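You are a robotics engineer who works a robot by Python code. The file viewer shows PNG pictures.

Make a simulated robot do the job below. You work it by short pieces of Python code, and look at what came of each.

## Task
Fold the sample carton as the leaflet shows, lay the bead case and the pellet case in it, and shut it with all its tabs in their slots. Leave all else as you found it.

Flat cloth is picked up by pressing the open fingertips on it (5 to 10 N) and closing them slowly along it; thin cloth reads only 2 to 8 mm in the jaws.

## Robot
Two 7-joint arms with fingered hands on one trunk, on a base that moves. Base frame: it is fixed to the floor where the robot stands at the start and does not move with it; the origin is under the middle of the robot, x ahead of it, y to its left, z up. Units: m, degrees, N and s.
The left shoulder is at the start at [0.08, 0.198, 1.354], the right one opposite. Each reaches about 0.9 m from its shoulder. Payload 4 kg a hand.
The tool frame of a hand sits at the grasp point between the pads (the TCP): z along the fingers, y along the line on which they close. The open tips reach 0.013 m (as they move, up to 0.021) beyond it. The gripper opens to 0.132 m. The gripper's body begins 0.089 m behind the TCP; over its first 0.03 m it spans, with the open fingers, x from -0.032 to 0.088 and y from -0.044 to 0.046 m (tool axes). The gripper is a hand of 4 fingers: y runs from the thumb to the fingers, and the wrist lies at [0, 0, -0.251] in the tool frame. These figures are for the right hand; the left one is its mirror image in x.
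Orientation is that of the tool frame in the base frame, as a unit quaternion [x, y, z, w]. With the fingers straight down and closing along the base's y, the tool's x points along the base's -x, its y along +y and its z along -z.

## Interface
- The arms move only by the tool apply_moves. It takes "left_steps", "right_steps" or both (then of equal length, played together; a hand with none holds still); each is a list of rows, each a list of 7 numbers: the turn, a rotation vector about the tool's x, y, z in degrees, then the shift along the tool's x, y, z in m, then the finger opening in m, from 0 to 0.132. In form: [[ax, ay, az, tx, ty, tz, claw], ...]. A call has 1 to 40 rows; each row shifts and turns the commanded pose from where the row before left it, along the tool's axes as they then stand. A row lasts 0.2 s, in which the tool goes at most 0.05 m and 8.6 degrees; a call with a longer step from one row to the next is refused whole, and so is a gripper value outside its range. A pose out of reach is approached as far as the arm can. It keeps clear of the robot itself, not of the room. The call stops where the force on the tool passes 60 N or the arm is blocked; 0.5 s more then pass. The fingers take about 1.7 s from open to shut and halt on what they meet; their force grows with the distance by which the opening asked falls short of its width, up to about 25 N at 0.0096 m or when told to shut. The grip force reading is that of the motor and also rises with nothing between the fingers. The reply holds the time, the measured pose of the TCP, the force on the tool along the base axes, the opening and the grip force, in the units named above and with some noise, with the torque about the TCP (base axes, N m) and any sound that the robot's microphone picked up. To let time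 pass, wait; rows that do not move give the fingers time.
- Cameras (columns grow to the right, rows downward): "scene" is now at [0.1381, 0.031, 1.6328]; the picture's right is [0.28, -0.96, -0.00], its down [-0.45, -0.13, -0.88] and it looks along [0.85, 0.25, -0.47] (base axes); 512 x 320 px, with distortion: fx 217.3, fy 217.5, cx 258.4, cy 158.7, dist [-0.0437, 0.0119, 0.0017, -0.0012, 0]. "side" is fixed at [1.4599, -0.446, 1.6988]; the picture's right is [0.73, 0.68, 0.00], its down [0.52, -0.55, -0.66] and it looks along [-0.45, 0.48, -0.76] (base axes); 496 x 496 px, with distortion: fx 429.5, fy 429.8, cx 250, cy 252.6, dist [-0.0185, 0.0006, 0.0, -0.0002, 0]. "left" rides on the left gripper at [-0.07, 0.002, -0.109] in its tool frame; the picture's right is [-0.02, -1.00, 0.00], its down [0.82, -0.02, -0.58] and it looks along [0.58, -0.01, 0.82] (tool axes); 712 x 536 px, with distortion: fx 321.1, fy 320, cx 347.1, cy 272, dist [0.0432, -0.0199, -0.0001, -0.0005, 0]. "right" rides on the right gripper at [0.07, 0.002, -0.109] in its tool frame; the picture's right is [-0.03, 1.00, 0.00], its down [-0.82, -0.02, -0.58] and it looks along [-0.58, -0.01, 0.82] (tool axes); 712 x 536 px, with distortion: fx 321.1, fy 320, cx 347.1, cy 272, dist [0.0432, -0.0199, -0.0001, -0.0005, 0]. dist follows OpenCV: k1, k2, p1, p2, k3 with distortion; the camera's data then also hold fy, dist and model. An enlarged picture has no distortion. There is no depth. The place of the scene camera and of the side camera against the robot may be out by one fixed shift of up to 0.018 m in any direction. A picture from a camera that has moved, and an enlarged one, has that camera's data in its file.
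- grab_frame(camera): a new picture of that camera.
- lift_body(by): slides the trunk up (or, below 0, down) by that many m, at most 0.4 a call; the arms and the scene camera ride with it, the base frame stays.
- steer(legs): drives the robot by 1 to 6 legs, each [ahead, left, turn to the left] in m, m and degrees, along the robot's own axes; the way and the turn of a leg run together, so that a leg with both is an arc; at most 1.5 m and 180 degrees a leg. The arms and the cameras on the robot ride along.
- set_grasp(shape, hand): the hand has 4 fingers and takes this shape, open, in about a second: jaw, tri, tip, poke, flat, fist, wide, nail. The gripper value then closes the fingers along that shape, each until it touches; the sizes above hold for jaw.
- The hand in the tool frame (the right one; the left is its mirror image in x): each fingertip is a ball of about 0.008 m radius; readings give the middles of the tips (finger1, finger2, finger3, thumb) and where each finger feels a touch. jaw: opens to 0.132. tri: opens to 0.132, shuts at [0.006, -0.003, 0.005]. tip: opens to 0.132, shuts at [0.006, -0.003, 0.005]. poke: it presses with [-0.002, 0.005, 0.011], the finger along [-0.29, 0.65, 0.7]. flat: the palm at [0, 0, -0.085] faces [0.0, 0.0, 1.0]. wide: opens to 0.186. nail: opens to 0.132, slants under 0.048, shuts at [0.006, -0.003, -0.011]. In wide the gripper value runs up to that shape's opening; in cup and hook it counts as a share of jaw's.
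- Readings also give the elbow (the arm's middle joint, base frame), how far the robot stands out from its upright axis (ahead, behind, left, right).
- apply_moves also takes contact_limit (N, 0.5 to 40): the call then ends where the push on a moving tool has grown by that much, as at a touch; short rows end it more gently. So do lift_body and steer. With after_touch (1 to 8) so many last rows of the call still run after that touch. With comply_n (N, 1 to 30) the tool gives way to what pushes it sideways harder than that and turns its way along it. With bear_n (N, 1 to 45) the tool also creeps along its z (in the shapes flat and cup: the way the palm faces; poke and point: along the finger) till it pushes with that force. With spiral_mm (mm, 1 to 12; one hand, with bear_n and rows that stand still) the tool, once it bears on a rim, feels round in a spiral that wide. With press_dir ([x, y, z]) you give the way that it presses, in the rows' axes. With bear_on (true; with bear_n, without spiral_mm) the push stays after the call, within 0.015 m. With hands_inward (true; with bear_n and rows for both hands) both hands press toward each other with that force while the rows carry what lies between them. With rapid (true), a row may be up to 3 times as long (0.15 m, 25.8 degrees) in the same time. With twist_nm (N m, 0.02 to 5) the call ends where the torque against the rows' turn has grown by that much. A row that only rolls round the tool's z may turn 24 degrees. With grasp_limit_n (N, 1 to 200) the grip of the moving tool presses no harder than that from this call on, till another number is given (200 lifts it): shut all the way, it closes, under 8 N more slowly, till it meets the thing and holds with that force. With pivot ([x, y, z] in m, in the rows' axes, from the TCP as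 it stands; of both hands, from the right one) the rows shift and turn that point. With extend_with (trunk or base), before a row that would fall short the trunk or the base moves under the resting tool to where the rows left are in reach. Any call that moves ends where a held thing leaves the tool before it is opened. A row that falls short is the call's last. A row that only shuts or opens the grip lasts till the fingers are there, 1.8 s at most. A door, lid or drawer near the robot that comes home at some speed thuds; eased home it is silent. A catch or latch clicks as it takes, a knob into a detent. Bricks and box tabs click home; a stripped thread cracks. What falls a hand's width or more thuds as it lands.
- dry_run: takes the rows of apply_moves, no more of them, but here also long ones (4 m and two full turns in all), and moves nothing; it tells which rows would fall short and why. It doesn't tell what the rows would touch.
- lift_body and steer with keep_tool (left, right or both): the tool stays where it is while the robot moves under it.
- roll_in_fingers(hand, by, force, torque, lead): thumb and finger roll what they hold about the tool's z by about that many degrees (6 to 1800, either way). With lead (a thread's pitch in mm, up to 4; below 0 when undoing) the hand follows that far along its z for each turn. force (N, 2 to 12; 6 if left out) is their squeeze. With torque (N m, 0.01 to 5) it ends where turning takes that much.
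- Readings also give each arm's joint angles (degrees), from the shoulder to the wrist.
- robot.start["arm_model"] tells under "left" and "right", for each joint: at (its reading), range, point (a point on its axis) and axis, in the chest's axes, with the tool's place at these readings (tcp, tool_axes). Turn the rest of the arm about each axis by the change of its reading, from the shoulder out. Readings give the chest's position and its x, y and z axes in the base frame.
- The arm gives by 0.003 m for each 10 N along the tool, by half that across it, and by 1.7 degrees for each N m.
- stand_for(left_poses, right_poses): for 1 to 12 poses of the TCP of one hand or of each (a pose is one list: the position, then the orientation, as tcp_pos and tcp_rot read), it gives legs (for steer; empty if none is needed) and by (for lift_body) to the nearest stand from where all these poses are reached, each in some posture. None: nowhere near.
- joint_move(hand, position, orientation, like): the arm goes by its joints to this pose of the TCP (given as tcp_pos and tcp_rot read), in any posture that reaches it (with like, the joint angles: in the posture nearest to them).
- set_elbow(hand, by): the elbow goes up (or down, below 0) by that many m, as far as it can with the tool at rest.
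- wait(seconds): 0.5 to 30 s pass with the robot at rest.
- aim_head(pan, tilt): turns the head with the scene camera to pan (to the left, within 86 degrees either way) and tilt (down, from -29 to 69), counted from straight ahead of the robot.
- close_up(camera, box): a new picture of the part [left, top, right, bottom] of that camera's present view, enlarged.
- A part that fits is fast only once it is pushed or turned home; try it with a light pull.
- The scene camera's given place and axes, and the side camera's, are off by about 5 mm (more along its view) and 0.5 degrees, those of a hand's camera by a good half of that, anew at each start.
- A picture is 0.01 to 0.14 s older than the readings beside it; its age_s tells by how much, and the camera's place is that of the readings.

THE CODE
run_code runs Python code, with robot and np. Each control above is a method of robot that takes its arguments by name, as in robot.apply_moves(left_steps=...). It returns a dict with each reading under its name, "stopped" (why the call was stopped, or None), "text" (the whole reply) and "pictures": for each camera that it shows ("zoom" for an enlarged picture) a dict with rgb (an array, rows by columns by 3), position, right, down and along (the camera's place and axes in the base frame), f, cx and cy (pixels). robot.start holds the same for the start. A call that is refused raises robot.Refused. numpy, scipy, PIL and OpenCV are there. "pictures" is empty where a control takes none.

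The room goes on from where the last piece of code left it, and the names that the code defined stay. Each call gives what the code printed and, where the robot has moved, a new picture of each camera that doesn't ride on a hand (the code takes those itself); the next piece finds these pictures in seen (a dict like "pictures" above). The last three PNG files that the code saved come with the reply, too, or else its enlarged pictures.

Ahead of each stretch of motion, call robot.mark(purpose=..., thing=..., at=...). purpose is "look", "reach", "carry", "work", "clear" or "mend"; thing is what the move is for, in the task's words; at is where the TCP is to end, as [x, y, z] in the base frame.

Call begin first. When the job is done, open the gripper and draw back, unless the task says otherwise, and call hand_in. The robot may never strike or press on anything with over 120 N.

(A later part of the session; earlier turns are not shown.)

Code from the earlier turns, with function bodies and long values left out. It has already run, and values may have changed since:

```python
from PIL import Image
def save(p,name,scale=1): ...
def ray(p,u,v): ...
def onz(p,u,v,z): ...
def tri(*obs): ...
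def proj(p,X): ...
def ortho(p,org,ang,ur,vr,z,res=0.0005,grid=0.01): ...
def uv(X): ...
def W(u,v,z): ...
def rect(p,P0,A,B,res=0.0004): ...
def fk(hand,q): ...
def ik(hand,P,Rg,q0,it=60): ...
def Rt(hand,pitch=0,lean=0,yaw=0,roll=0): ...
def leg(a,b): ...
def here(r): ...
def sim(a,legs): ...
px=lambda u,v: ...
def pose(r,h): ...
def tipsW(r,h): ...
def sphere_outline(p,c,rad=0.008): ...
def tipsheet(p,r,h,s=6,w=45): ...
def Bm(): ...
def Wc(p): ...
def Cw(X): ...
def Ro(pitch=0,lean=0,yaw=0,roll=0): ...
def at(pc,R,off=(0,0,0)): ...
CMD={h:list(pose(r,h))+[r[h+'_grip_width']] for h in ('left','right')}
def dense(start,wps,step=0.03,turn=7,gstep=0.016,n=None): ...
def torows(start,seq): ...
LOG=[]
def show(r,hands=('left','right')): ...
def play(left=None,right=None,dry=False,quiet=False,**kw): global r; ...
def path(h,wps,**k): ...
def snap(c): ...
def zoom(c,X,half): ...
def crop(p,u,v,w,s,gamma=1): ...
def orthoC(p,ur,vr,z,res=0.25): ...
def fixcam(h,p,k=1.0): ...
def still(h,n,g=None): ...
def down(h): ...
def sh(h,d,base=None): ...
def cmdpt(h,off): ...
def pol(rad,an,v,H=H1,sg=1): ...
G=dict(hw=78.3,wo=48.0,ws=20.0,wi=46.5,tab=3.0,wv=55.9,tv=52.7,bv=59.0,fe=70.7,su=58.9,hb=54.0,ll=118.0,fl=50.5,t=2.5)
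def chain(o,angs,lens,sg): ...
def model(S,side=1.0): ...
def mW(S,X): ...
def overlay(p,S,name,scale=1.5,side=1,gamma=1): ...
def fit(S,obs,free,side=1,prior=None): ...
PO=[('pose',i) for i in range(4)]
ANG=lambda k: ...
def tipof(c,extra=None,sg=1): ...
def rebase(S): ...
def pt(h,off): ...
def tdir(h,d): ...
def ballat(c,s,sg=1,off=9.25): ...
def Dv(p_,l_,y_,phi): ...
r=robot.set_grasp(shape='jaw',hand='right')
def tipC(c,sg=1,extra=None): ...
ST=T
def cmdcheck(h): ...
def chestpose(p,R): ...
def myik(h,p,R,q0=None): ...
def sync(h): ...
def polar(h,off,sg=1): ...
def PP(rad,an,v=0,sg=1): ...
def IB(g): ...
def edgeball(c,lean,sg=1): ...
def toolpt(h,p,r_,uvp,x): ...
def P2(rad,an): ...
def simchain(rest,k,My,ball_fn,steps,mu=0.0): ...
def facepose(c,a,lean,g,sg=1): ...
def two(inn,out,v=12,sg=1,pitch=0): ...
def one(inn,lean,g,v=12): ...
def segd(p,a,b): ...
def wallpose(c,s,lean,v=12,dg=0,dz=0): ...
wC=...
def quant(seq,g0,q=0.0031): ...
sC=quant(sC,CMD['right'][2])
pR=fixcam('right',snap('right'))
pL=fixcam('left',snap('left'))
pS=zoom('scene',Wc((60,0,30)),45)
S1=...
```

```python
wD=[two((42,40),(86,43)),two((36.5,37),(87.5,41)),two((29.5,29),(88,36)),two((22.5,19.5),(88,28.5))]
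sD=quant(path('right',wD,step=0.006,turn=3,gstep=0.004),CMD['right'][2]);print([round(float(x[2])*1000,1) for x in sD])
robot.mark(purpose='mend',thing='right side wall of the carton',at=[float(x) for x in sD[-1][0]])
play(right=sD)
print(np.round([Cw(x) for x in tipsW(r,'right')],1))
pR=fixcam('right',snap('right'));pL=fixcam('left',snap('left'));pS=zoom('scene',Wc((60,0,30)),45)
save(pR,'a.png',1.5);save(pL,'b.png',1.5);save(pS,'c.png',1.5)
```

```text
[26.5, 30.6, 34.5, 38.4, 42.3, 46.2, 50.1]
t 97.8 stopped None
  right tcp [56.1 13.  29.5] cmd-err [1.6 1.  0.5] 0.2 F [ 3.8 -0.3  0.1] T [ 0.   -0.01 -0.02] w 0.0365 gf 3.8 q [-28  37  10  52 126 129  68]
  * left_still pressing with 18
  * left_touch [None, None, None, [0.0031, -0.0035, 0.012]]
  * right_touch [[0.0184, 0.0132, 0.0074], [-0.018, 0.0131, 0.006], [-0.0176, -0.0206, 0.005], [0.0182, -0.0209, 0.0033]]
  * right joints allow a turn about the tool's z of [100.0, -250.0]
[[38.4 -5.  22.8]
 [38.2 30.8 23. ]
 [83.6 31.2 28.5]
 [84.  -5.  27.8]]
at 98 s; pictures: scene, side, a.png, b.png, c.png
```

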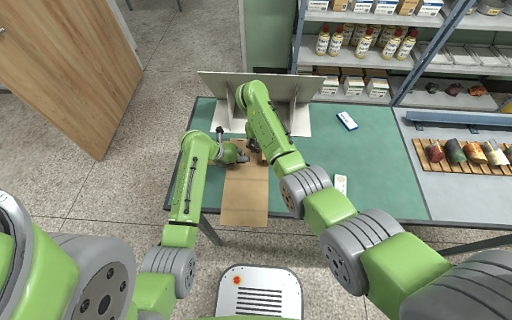

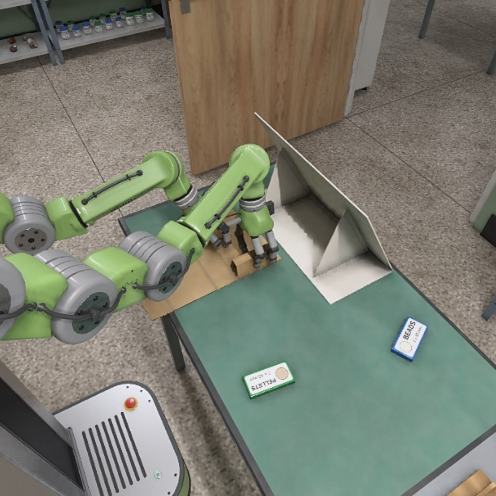

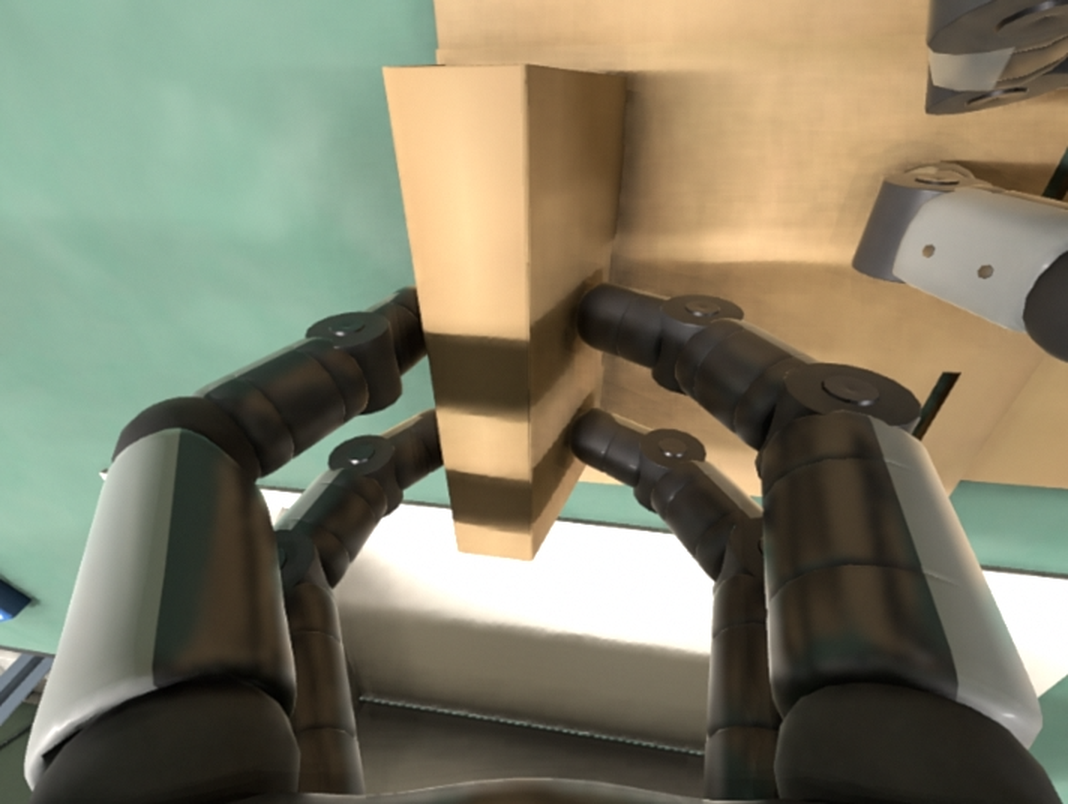

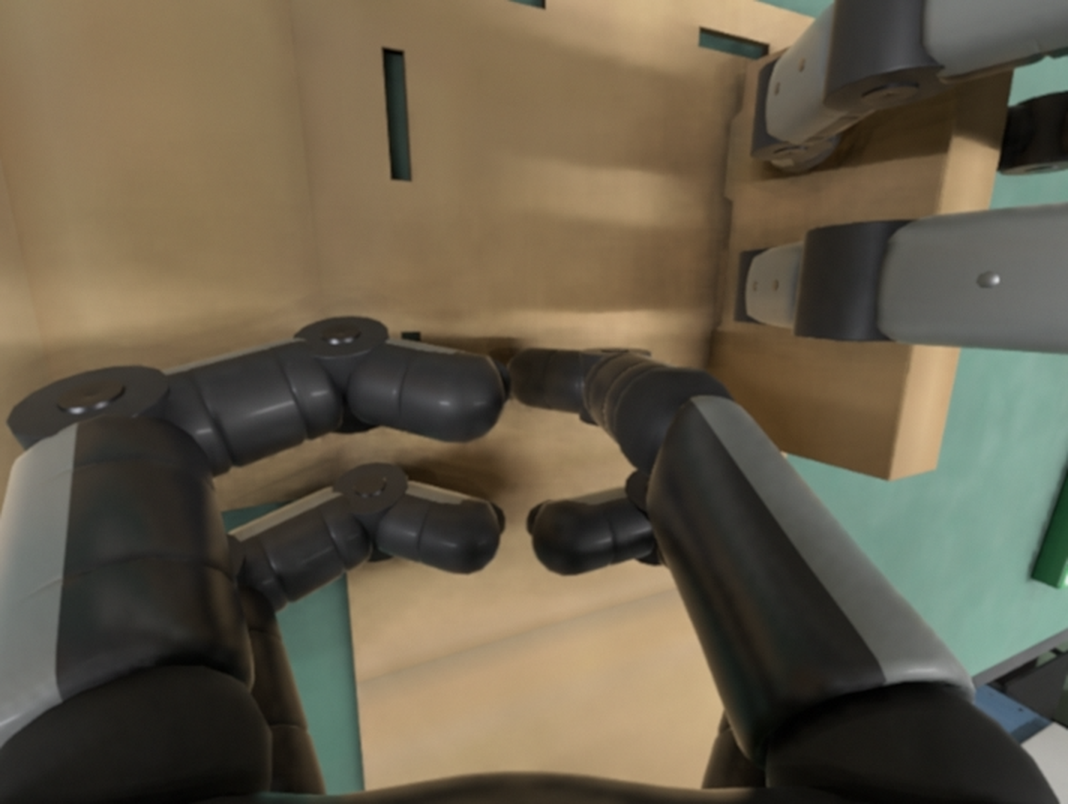

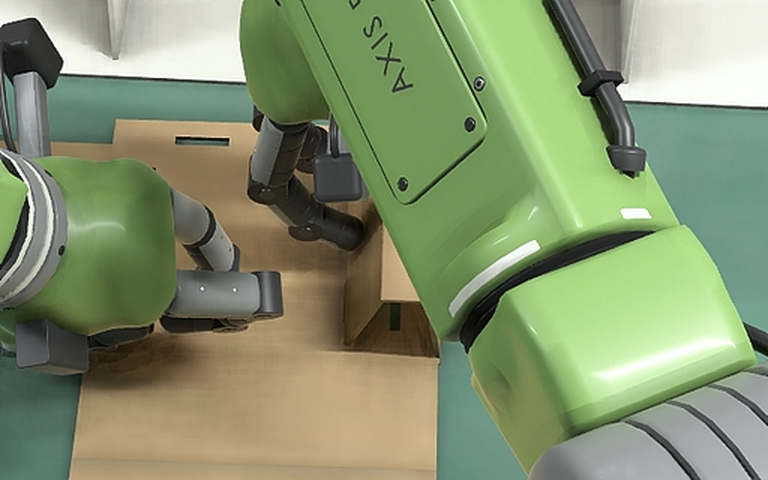

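```python
print(r['text'])
ST['R']=[93,88,68]
S1=fit(ST,[(pR,1.5,{'R2b-':(384,68),'R3b-':(527,65),'R4b-':(626,72),'R2f-':(458,551),'R3f-':(532,560)}),(pL,1.5,{'R2b-':(935,467),'R3b-':(888,479),'R4f-':(746,64),'Lso1f+':(383,49),'Lsi2f+':(411,181)})],PO+ANG('R'))
pR2=fixcam('right',snap('right'))
overlay(pR2,S1,'a.png',1.5,-1)
print(chain((G['hw'],1.25),S1['R'],[48,20,49.5],1)[0])
```

```text
t: 97.8
left_tcp_pos: [0.8947, 0.0455, 0.8732]
left_tcp_rot: [-0.601, 0.751, -0.037, 0.269]
left_ft_force: [-4.0, 0.5, 17.0]
left_still pressing with: 18
left_wrist_torque: [-0.04, -0.09, -0.03]
left_grip_width: 0.0
left_grasp_force: 0.1
left_shape: poke
left_fingertips: [[-0.0172, 0.011, -0.0336], [0.0178, 0.011, -0.0326], [0.0176, -0.011, -0.0332], [-0.0004, -0.005, 0.0034]]
left_touch: [-, -, -, [0.0031, -0.0035, 0.012]]
left_joint angles: [0.9, -23.3, 50.8, 73.8, 48.9, -93.0, 121.8]
left_elbow: [0.6954, -0.3124, 1.0633]
right_tcp_pos: [0.9944, 0.0627, 0.8935]
right_tcp_rot: [-0.606, 0.793, -0.053, 0.043]
right_ft_force: [3.6, -1.3, 0.1]
right_wrist_torque: [0.0, -0.01, -0.02]
right_grip_width: 0.0365
right_grasp_force: 3.8
right_shape: jaw
right_fingertips: [[0.018, 0.0185, 0.0042], [-0.0178, 0.0187, 0.0041], [-0.0182, -0.0271, 0.0048], [0.018, -0.0274, 0.0054]]
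right_touch: [[0.0184, 0.0132, 0.0074], [-0.018, 0.0131, 0.006], [-0.0176, -0.0206, 0.005], [0.0182, -0.0209, 0.0033]]
right_joint angles: [-27.8, 37.1, 9.9, 52.5, 126.5, 128.8, 67.7]
right_elbow: [1.0184, -0.231, 1.127]
right joints allow a turn about the tool's z of: [100.0, -250.0]
trunk travel left (down, up): [-0.757, 0.083]
robot x, y, heading: [0.8454, -0.4933, 72.2]
stands out: [0.625, 0.275, 0.275, 0.289]
chest position: [0.8441, -0.4928, 1.3506]
chest axes: [[0.3045, 0.9525, -0.0003], [-0.9525, 0.3045, -0.0002], [-0.0001, 0.0003, 1.0]]
head pan, tilt: [4.1, 58.1]
{'R': [95.8, 82.2, 72.7], 'L': [0, 0, 0], 'B': [0, 0, 0], 'pose': [-0.2, 1.1, -3.4, 0.0]} res [ 1.5 -2.1 -0.4 -3.  -0.3  4.4  1.1 -2.7  1.6 -2.2  3.  -2.8  3.  -2.4 -1.3  0.2 -0.5 -0.7  0.7 -0.6]
[array([78.3 ,  1.25]), array([73.42  , 49.0013]), array([53.4318, 49.6888]), array([37.1012,  2.9603])]
at 98 s; pictures: a.png
```

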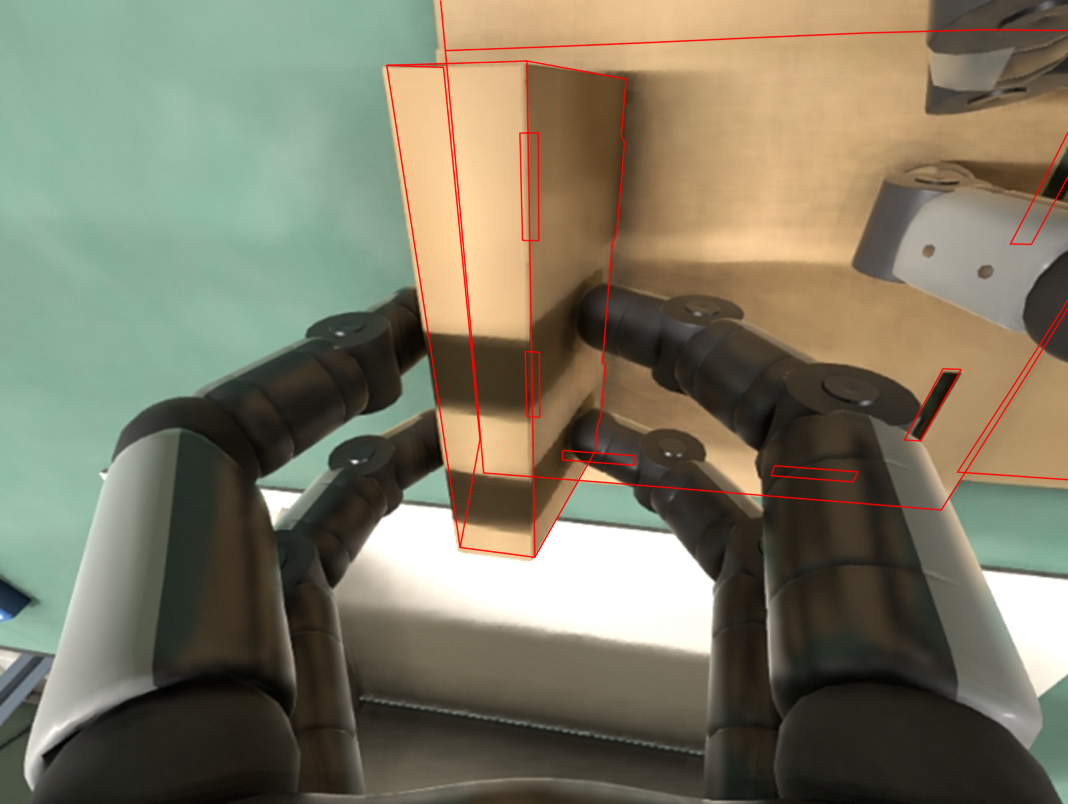

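```python
R=Ro(0,-5)
sE=[]
for u,z,g,ln in [(58,29,0.036,-7.5),(60.5,28.5,0.0328,-7),(63,28,0.0296,-6.5),(65,27.5,0.0264,-6),(66.5,27,0.0264,-5.5),(67,26.5,0.0225,-5),(67,26.5,0.0225,-5),(67,26.5,0.0225,-5)]:
    sE.append((Wc((u,12.5,z)),Ro(0,ln),g))
robot.mark(purpose='work',thing='right side wall of the carton',at=[float(x) for x in sE[-1][0]])
play(right=sE)
print(np.round([Cw(x) for x in tipsW(r,'right')],1),r['right_fingertips'])
pR=fixcam('right',snap('right'));pL=fixcam('left',snap('left'));pS=zoom('scene',Wc((60,0,30)),45)
save(pR,'a.png',1.5);save(pL,'b.png',1.5);save(pS,'c.png',1.5)
```

```text
t 99.9 stopped None
  right tcp [66.5 13.1 28. ] cmd-err [-0.5  0.6  1.5] 0.1 F [1.7 0.6 1.7] T [ 0.02 -0.05  0.02] w 0.0248 gf 4.4 q [-26  35  11  55 129 129  66]
  * left_mean force [-0.85, -3.05, 19.83]
  * left_still pressing with 18
  * left_touch [None, None, None, [0.006, -0.0015, 0.0135]]
  * right_mean force [1.57, -0.67, 2.32]
  * right_touch [[0.0191, 0.0051, 0.0027], [-0.0182, 0.0051, 0.0032], [-0.0175, -0.0142, 0.0032], [0.0183, -0.0134, 0.0034]]
  * right joints allow a turn about the tool's z of [100.0, -250.0]
[[55.2 -5.5 22.7]
 [54.4 30.7 23.2]
 [87.  30.9 24.2]
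 [88.  -5.  26.4]] [[0.0186, 0.0117, 0.0043], [-0.0176, 0.0125, 0.0037], [-0.0178, -0.0201, 0.0056], [0.0181, -0.0213, 0.0035]]
at 100 s; pictures: scene, side, a.png, b.png, c.png
```

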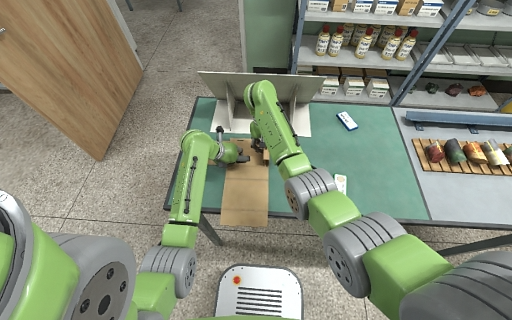

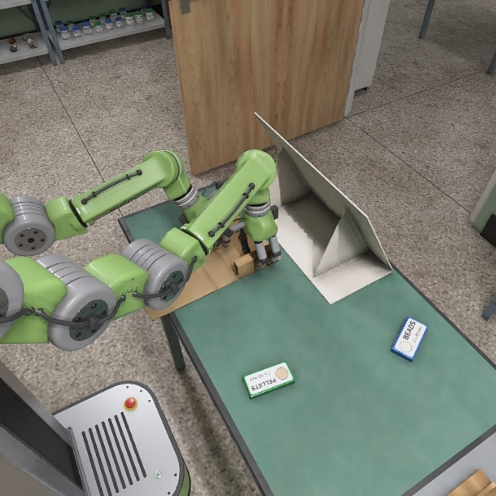

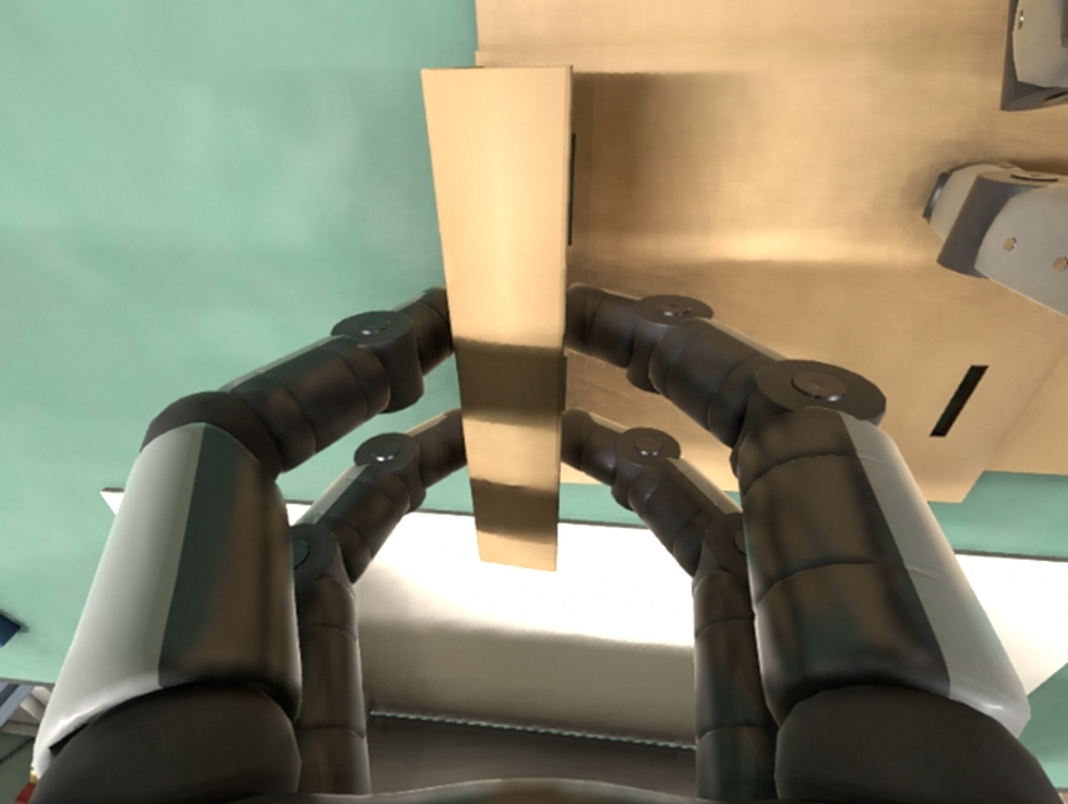

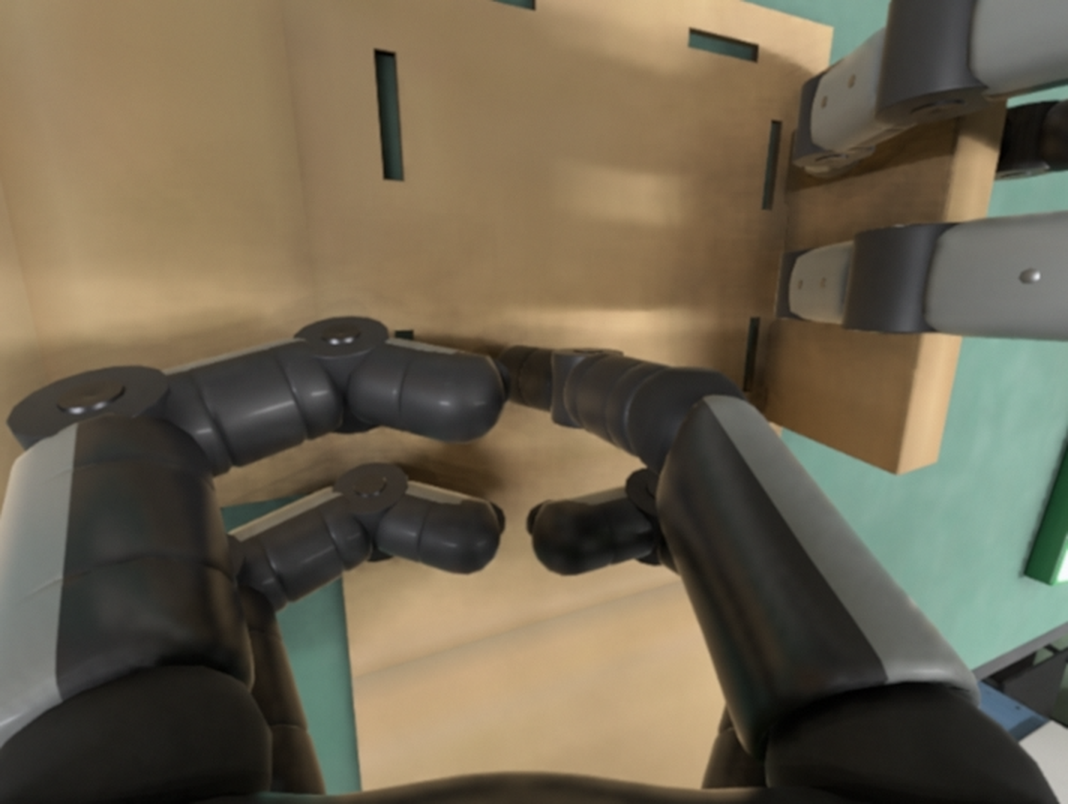

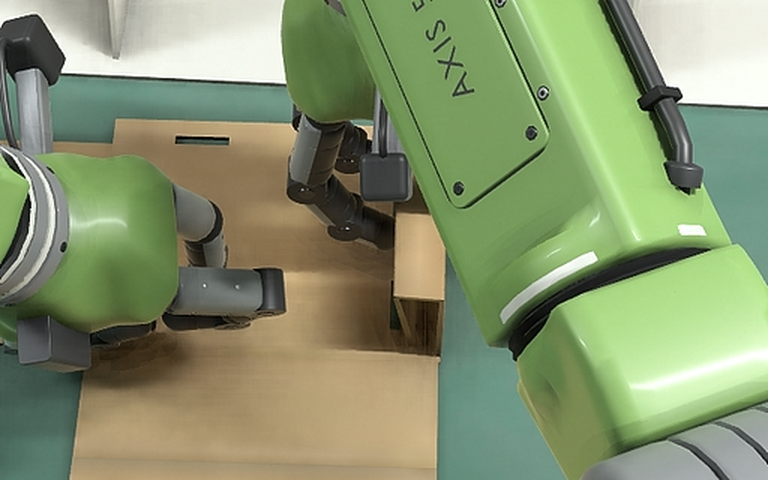

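```python
z1=robot.close_up(camera='left',box=[440,40,600,320])['pictures']['zoom']
z2=zoom('scene',Wc((66,-50,0))+np.array([0,0,0.0]),45)
u,v=proj(snap('scene'),Wc((72,-60,10)))[0]
z2=robot.close_up(camera='scene',box=[245,140,285,175])['pictures']['zoom']
z3=robot.close_up(camera='side',box=[215,230,295,295])['pictures']['zoom']
save(z1,'a.png',1.5);save(z2,'b.png',1.5);save(z3,'c.png',1.5)
ST['R']=[90,82,105]
S1=fit(ST,[(pR,1.5,{'R2b-':(421,69),'R3b-':(572,66),'R2f-':(480,561),'R3f-':(556,571),'Lso1f+':(988,366),'Lsi2f+':(931,435)}),(pL,1.5,{'R2b-':(939,461),'R3b-':(896,475),'Lso1f+':(374,50),'Lsi2f+':(403,180),'Rsi1f+':(771,121),'Fr+':(833,27)})],PO+ANG('R')[:2])
print(chain((G['hw'],1.25),S1['R'],[48,20,49.5],1)[0])
```

```text
{'R': [90.6, 83.0, 105.0], 'L': [0, 0, 0], 'B': [0, 0, 0], 'pose': [0.6, 2.4, -3.5, 0.1]} res [  0.3  -0.6  -1.   -2.4   0.7  -1.2   1.9  -0.2 -29.   45.7  25.3 -47.9  -0.9  -4.1   1.1  -4.2   0.5  -2.1   1.3  -1.6  -0.7  -2.8  -1.8  -1.4]
[array([78.3 ,  1.25]), array([77.7876, 49.2473]), array([57.9126, 51.48  ]), array([65.3063,  2.5353])]
at 100 s; pictures: a.png, b.png, c.png
```

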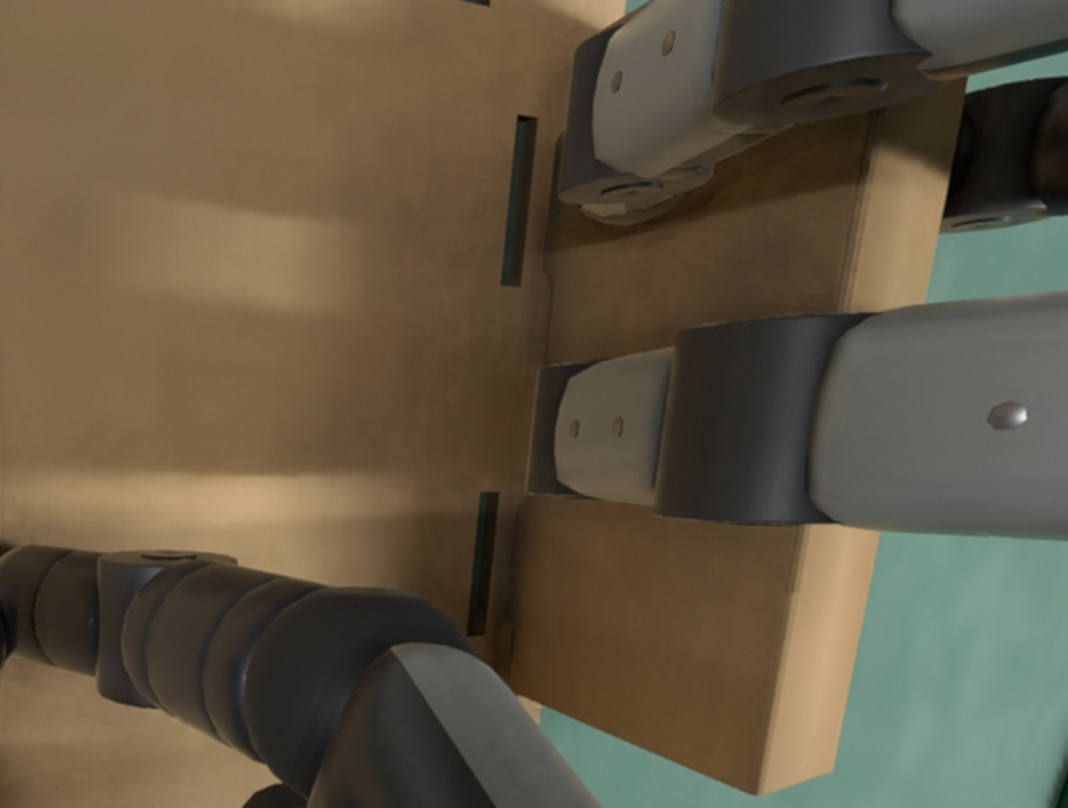

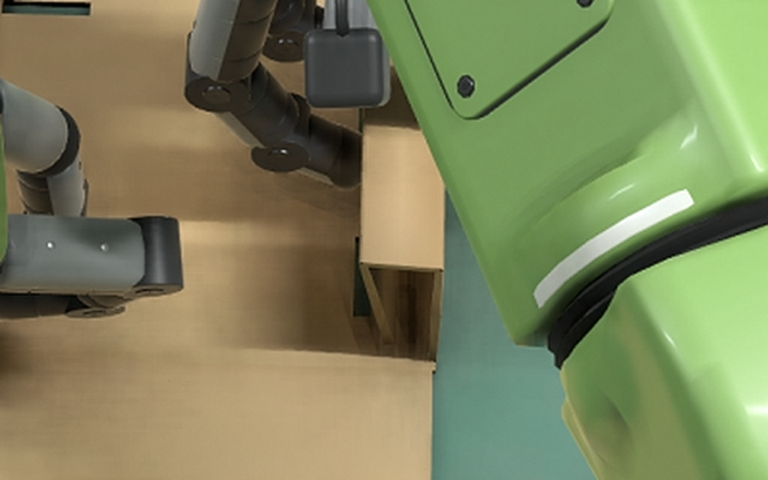

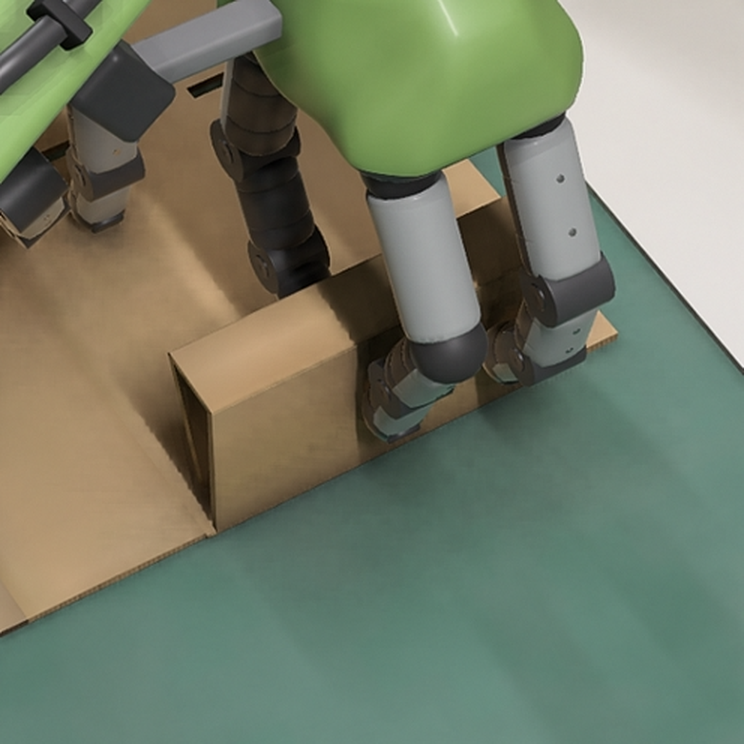

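```python
sF=[]
for u,z,g,ln in [(67,24.5,0.0225,-5.5),(67,22.5,0.0225,-6),(67,21,0.0225,-6),(66.5,20.5,0.026,-6),(66.5,20,0.026,-6),(66.5,20,0.026,-6),(66.5,20,0.026,-6)]:
    sF.append((Wc((u,12.5,z)),Ro(0,ln),g))
robot.mark(purpose='work',thing='tabs of the right side wall',at=[float(x) for x in sF[-1][0]])
play(right=sF)
print(np.round([Cw(x) for x in tipsW(r,'right')],1),r['right_fingertips'])
z1=robot.close_up(camera='left',box=[440,40,600,320])['pictures']['zoom']
z2=robot.close_up(camera='scene',box=[235,135,285,175])['pictures']['zoom']
pR=fixcam('right',snap('right'))
save(z1,'a.png',1.5);save(z2,'b.png',1.5);save(pR,'c.png',1.5)
```

```text
t 102.3 stopped None
  right tcp [66.3 11.6 21.4] cmd-err [-0.2 -0.9  1.4] 0.2 F [1.8 0.4 0.8] T [ 0.02 -0.04 -0.04] w 0.0265 gf 0.0 q [-26  35  10  54 129 128  67]
  * left_mean force [0.86, -3.52, 18.38]
  * left_still pressing with 18
  * left_touch [None, None, None, [0.0061, 0.0, 0.0119]]
  * right_mean force [1.4, -0.29, 1.43]
  * right_touch [[0.0175, 0.006, 0.0044], [-0.0184, 0.0054, 0.0044], [-0.0183, -0.0145, 0.0026], [0.0183, -0.0141, 0.0031]]
  * right joints allow a turn about the tool's z of [100.0, -250.0]
[[53.5 -6.6 16.1]
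 [53.4 29.4 15.6]
 [87.3 29.5 20.6]
 [87.8 -6.5 20.2]] [[0.0182, 0.0132, 0.004], [-0.0178, 0.0134, 0.0044], [-0.0179, -0.0208, 0.0029], [0.0181, -0.0213, 0.0035]]
at 102 s; pictures: scene, side, a.png, b.png, c.png
```

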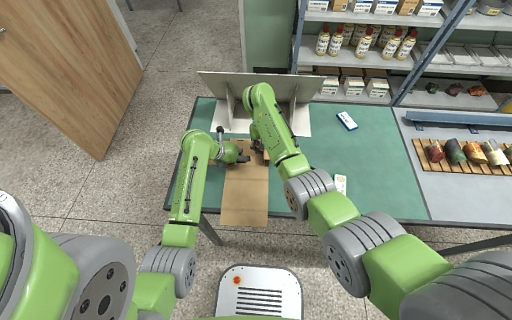

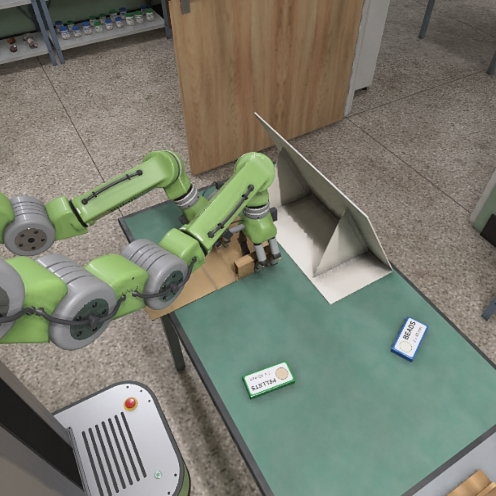

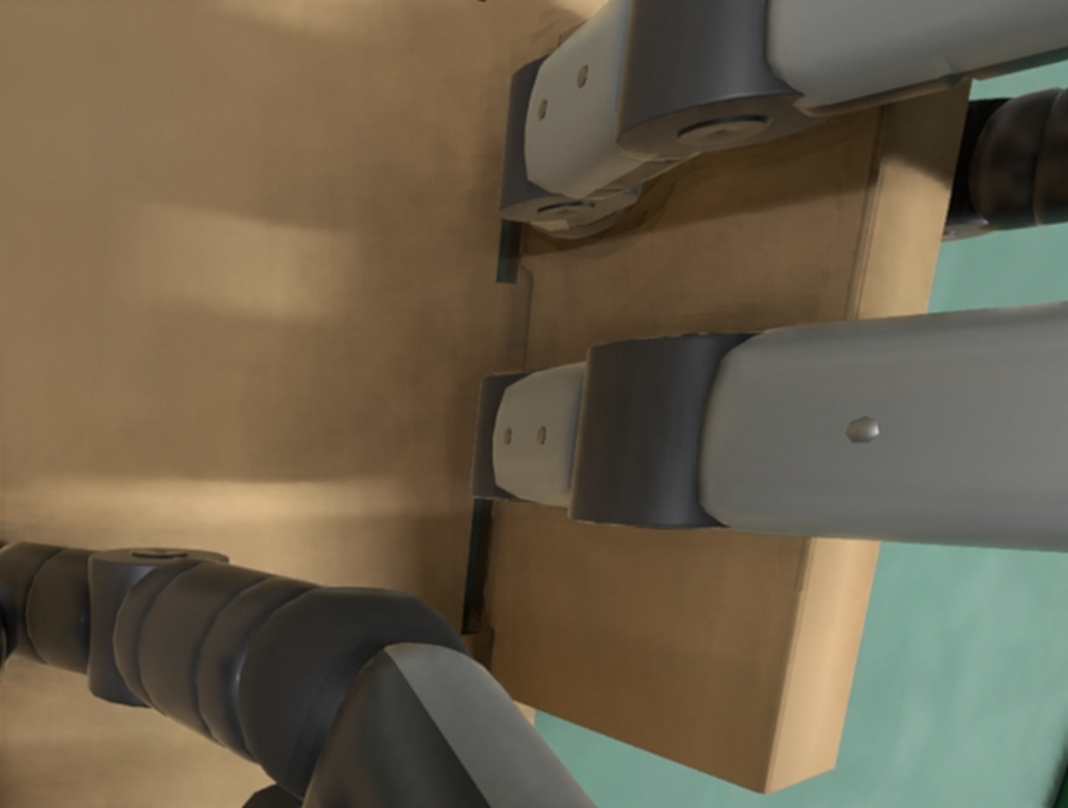

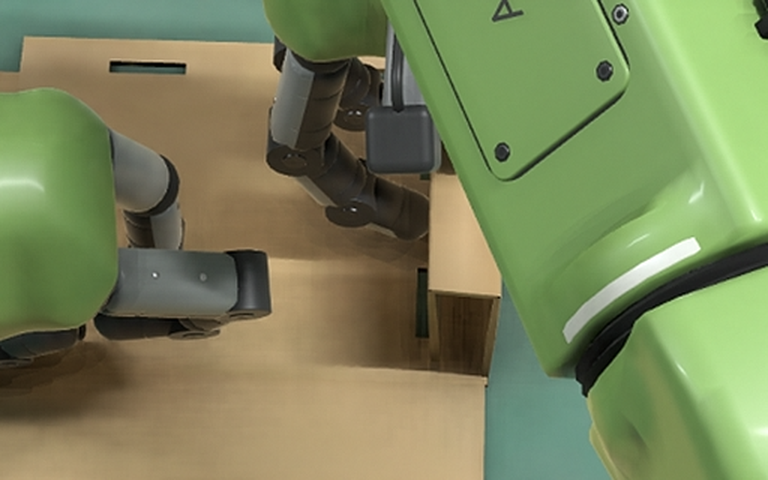

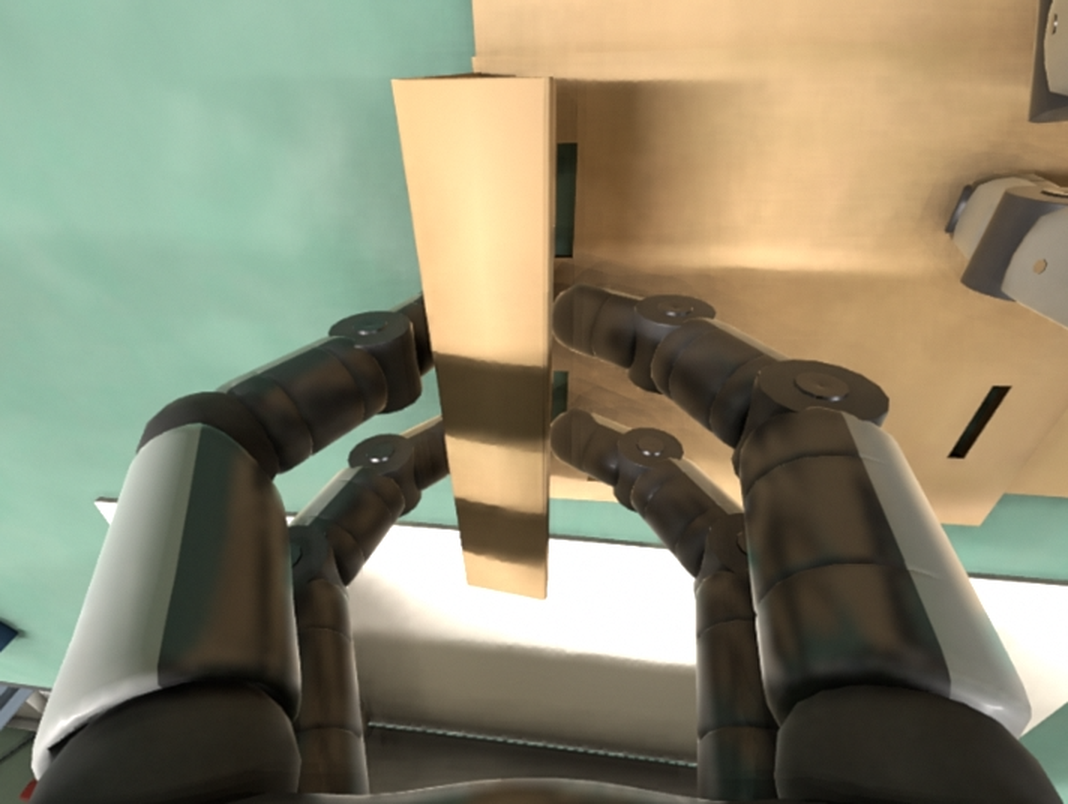

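```python
for L in LOG[-14:]:
    print(L['t'],L['right_shape'],L['right_grip_width'],L['right_grasp_force'],np.round(np.array(L['right_fingertips'])[:,1:]*1000,1).tolist(),[x is not None for x in L.get('right_touch',[])], [ (k,L[k]) for k in L if 'sound' in k or 'hear' in k])
```

```text
69.9 jaw 0.0 24.5 [[4.7, 4.4], [5.6, 5.2], [-1.7, 4.1], [-1.2, 3.5]] [False, False, True, False] []
73.0 jaw 0.0688 0.1 [[42.4, 5.0], [42.3, 5.7], [-43.2, 5.5], [-43.2, 5.1]] [] []
74.4 jaw 0.0689 0.0 [[42.4, 5.0], [42.3, 5.7], [-43.2, 5.5], [-43.2, 5.1]] [] []
77.2 jaw 0.0692 0.0 [[42.4, 5.0], [42.3, 5.7], [-43.2, 5.5], [-43.2, 5.1]] [] []
80.2 jaw 0.0001 25.0 [[6.0, 5.2], [3.9, 4.4], [-4.2, 3.6], [-2.9, 3.7]] [] []
82.7 jaw 0.0001 25.1 [[6.0, 5.2], [3.9, 4.4], [-4.2, 3.6], [-2.9, 3.7]] [] []
85.3 jaw 0.0001 10.2 [[7.1, 5.4], [4.8, 3.9], [-6.2, 4.8], [-3.3, 4.6]] [False, True, False, False] []
87.4 jaw 0.0001 5.0 [[7.1, 5.4], [4.3, 5.2], [-3.9, 3.9], [-3.3, 4.6]] [False, True, True, False] []
90.3 jaw 0.0691 0.1 [[41.9, 5.3], [42.5, 5.9], [-41.7, 5.2], [-42.5, 4.5]] [] []
92.5 jaw 0.0427 0.1 [[29.5, 5.8], [33.9, 5.5], [-28.1, 5.6], [-28.4, 5.0]] [False, True, False, False] []
95.2 jaw 0.0268 4.9 [[18.0, 4.2], [16.7, 3.9], [-11.8, -2.3], [-17.8, 3.6]] [True, True, True, True] []
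97.8 jaw 0.0365 3.8 [[18.5, 4.2], [18.7, 4.1], [-27.1, 4.8], [-27.4, 5.4]] [True, True, True, True] []
99.9 jaw 0.0248 4.4 [[11.7, 4.3], [12.5, 3.7], [-20.1, 5.6], [-21.3, 3.5]] [True, True, True, True] []
102.3 jaw 0.0265 0.0 [[13.2, 4.0], [13.4, 4.4], [-20.8, 2.9], [-21.3, 3.5]] [True, True, True, True] []
at 102 s; pictures: none, as the robot has not moved
```

```python
z1f=fixcam('left',z1);pL=fixcam('left',snap('left'))
ST['R']=[88,82,100]
S1=fit(ST,[(z1f,1.5,{'R2b-':(836,768),'R3b-':(767,794),'Rsi2f+':(497,282),'Rso2f+':(516,283),'Rsi1b+':(461,633),'Rti0f-':(530,270),'Rtif-':(519,260)}),(pR,1.5,{'R2b-':(391,79),'R3b-':(554,77),'R2f-':(468,585),'R3f-':(546,598),'Rsi1b+':(577,143),'Rsi2b+':(573,257)})],PO+ANG('R'))
print(chain((G['hw'],1.25),S1['R'],[48,20,49.5],1)[0])
z3=fixcam('left',robot.close_up(camera='left',box=[470,90,560,160])['pictures']['zoom'])
overlay(z1f,S1,'a.png',1.5,-1);save(z3,'b.png',1.5)
z4=robot.close_up(camera='side',box=[228,250,268,290])['pictures']['zoom'];im=(255*(z4['rgb']/255.)**0.6).astype(np.uint8);Image.fromarray(im).resize((992,992),Image.LANCZOS).save('c.png')
```

```text
{'R': [87.1, 84.8, 99.4], 'L': [0, 0, 0], 'B': [0, 0, 0], 'pose': [0.2, 1.9, -3.0, -0.4]} res [ 1.7 -1.5  2.2 -0.7 -0.   0.6  0.4  1.1  1.7  2.5  0.5  5.  -1.5  6.1  4.9  3.5 -0.9  3.  -0.9 -3.3 -0.4 -1.   1.2  3.3  0.6  1.4]
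[array([78.3 ,  1.25]), array([80.7593, 49.187 ]), array([60.96  , 52.0128]), array([62.0967,  2.5258])]
at 102 s; pictures: a.png, b.png, c.png
```

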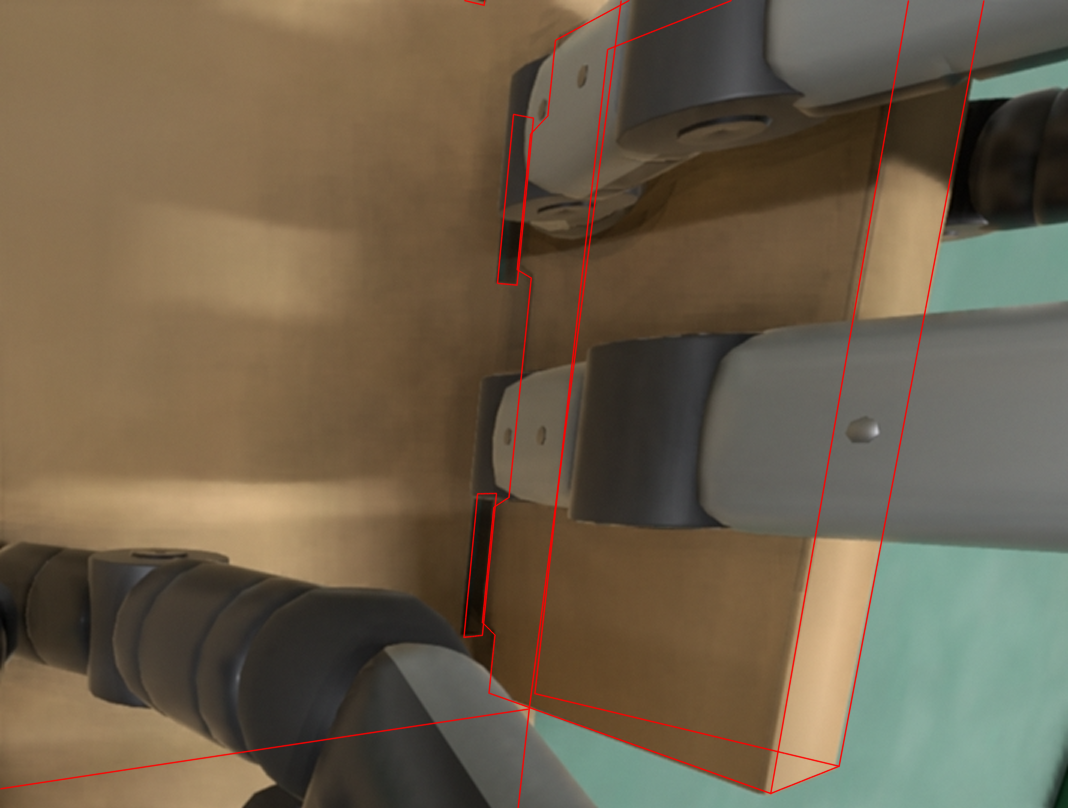

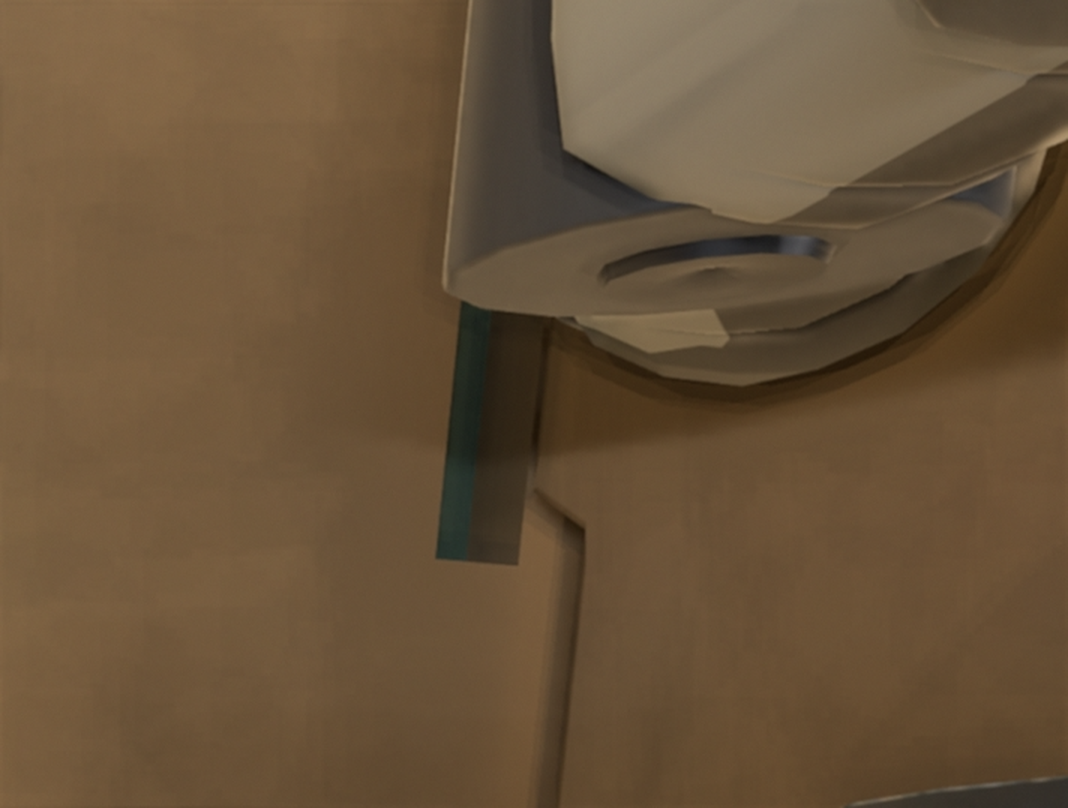

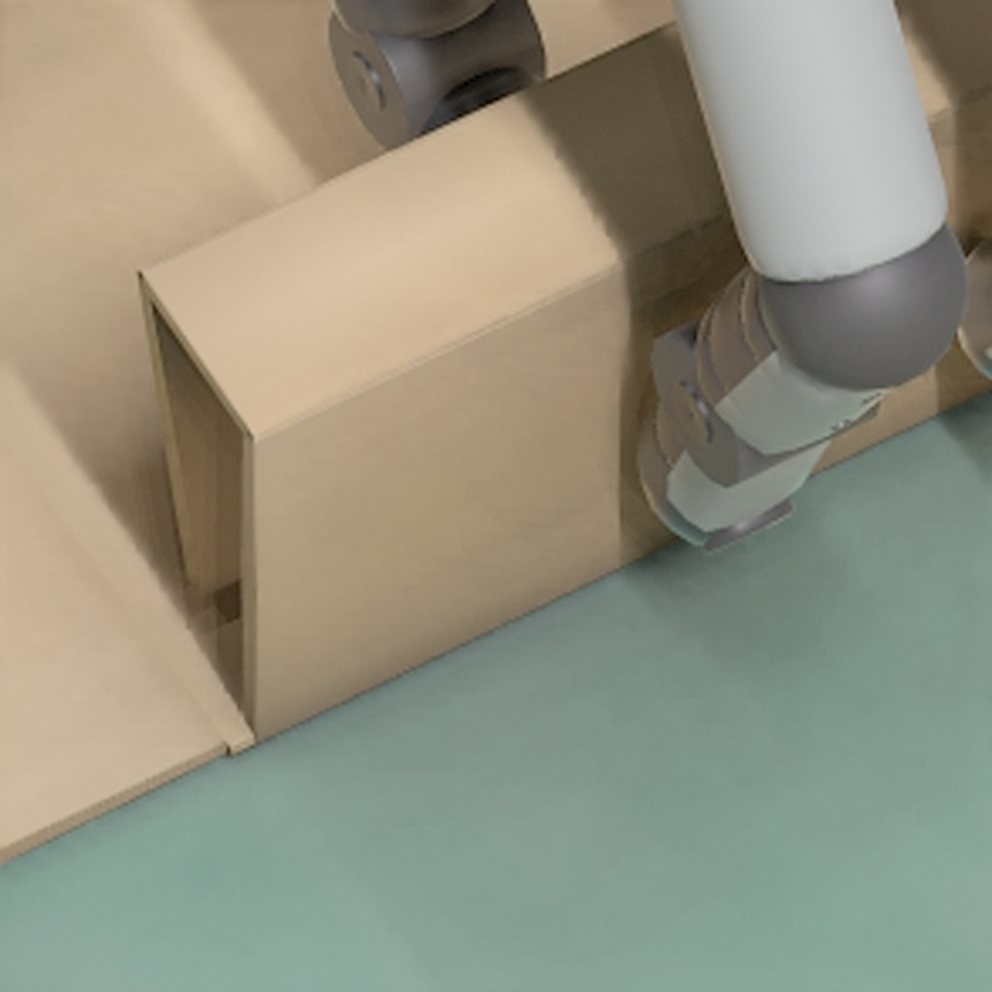

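```python
sG=[]
for u,z,g,ln in [(66,19.3,0.026,-6),(65.4,18.6,0.0292,-6),(64.8,17.9,0.0292,-6),(64.3,17.2,0.0292,-6),(64.3,17,0.0292,-6),(64.3,17,0.0292,-6)]:
    sG.append((Wc((u,12.5,z)),Ro(0,ln),g))
robot.mark(purpose='work',thing='tabs of the right side wall',at=[float(x) for x in sG[-1][0]])
play(right=sG)
print(np.round([Cw(x) for x in tipsW(r,'right')],1),r['right_fingertips'])
z1=robot.close_up(camera='left',box=[440,40,600,320])['pictures']['zoom']
z2=robot.close_up(camera='scene',box=[235,135,285,175])['pictures']['zoom']
pR=fixcam('right',snap('right'))
save(z1,'a.png',1.5);save(z2,'b.png',1.5);save(pR,'c.png',1.5)
```

```text
t 103.6 stopped None
  right tcp [65.5 10.8 19.6] cmd-err [ 1.2 -1.7  2.6] 0.2 F [ 2.6 -1.2  2.5] T [ 0.01 -0.06 -0.01] w 0.0291 gf 0.1 q [-26  36   9  54 130 127  68]
  * left_still pressing with 18
  * left_touch [None, None, None, [0.0059, 0.0, 0.0128]]
  * right_touch [None, None, [-0.0177, -0.0162, 0.0031], [0.0179, -0.0163, 0.0028]]
  * right joints allow a turn about the tool's z of [100.0, -250.0]
[[52.8 -6.8 13.7]
 [52.1 28.9 13.7]
 [87.6 29.  17.1]
 [87.2 -7.7 17.9]] [[0.0176, 0.0133, 0.0046], [-0.0181, 0.014, 0.0044], [-0.0182, -0.0217, 0.0047], [0.0185, -0.0214, 0.004]]
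at 104 s; pictures: scene, side, a.png, b.png, c.png
```

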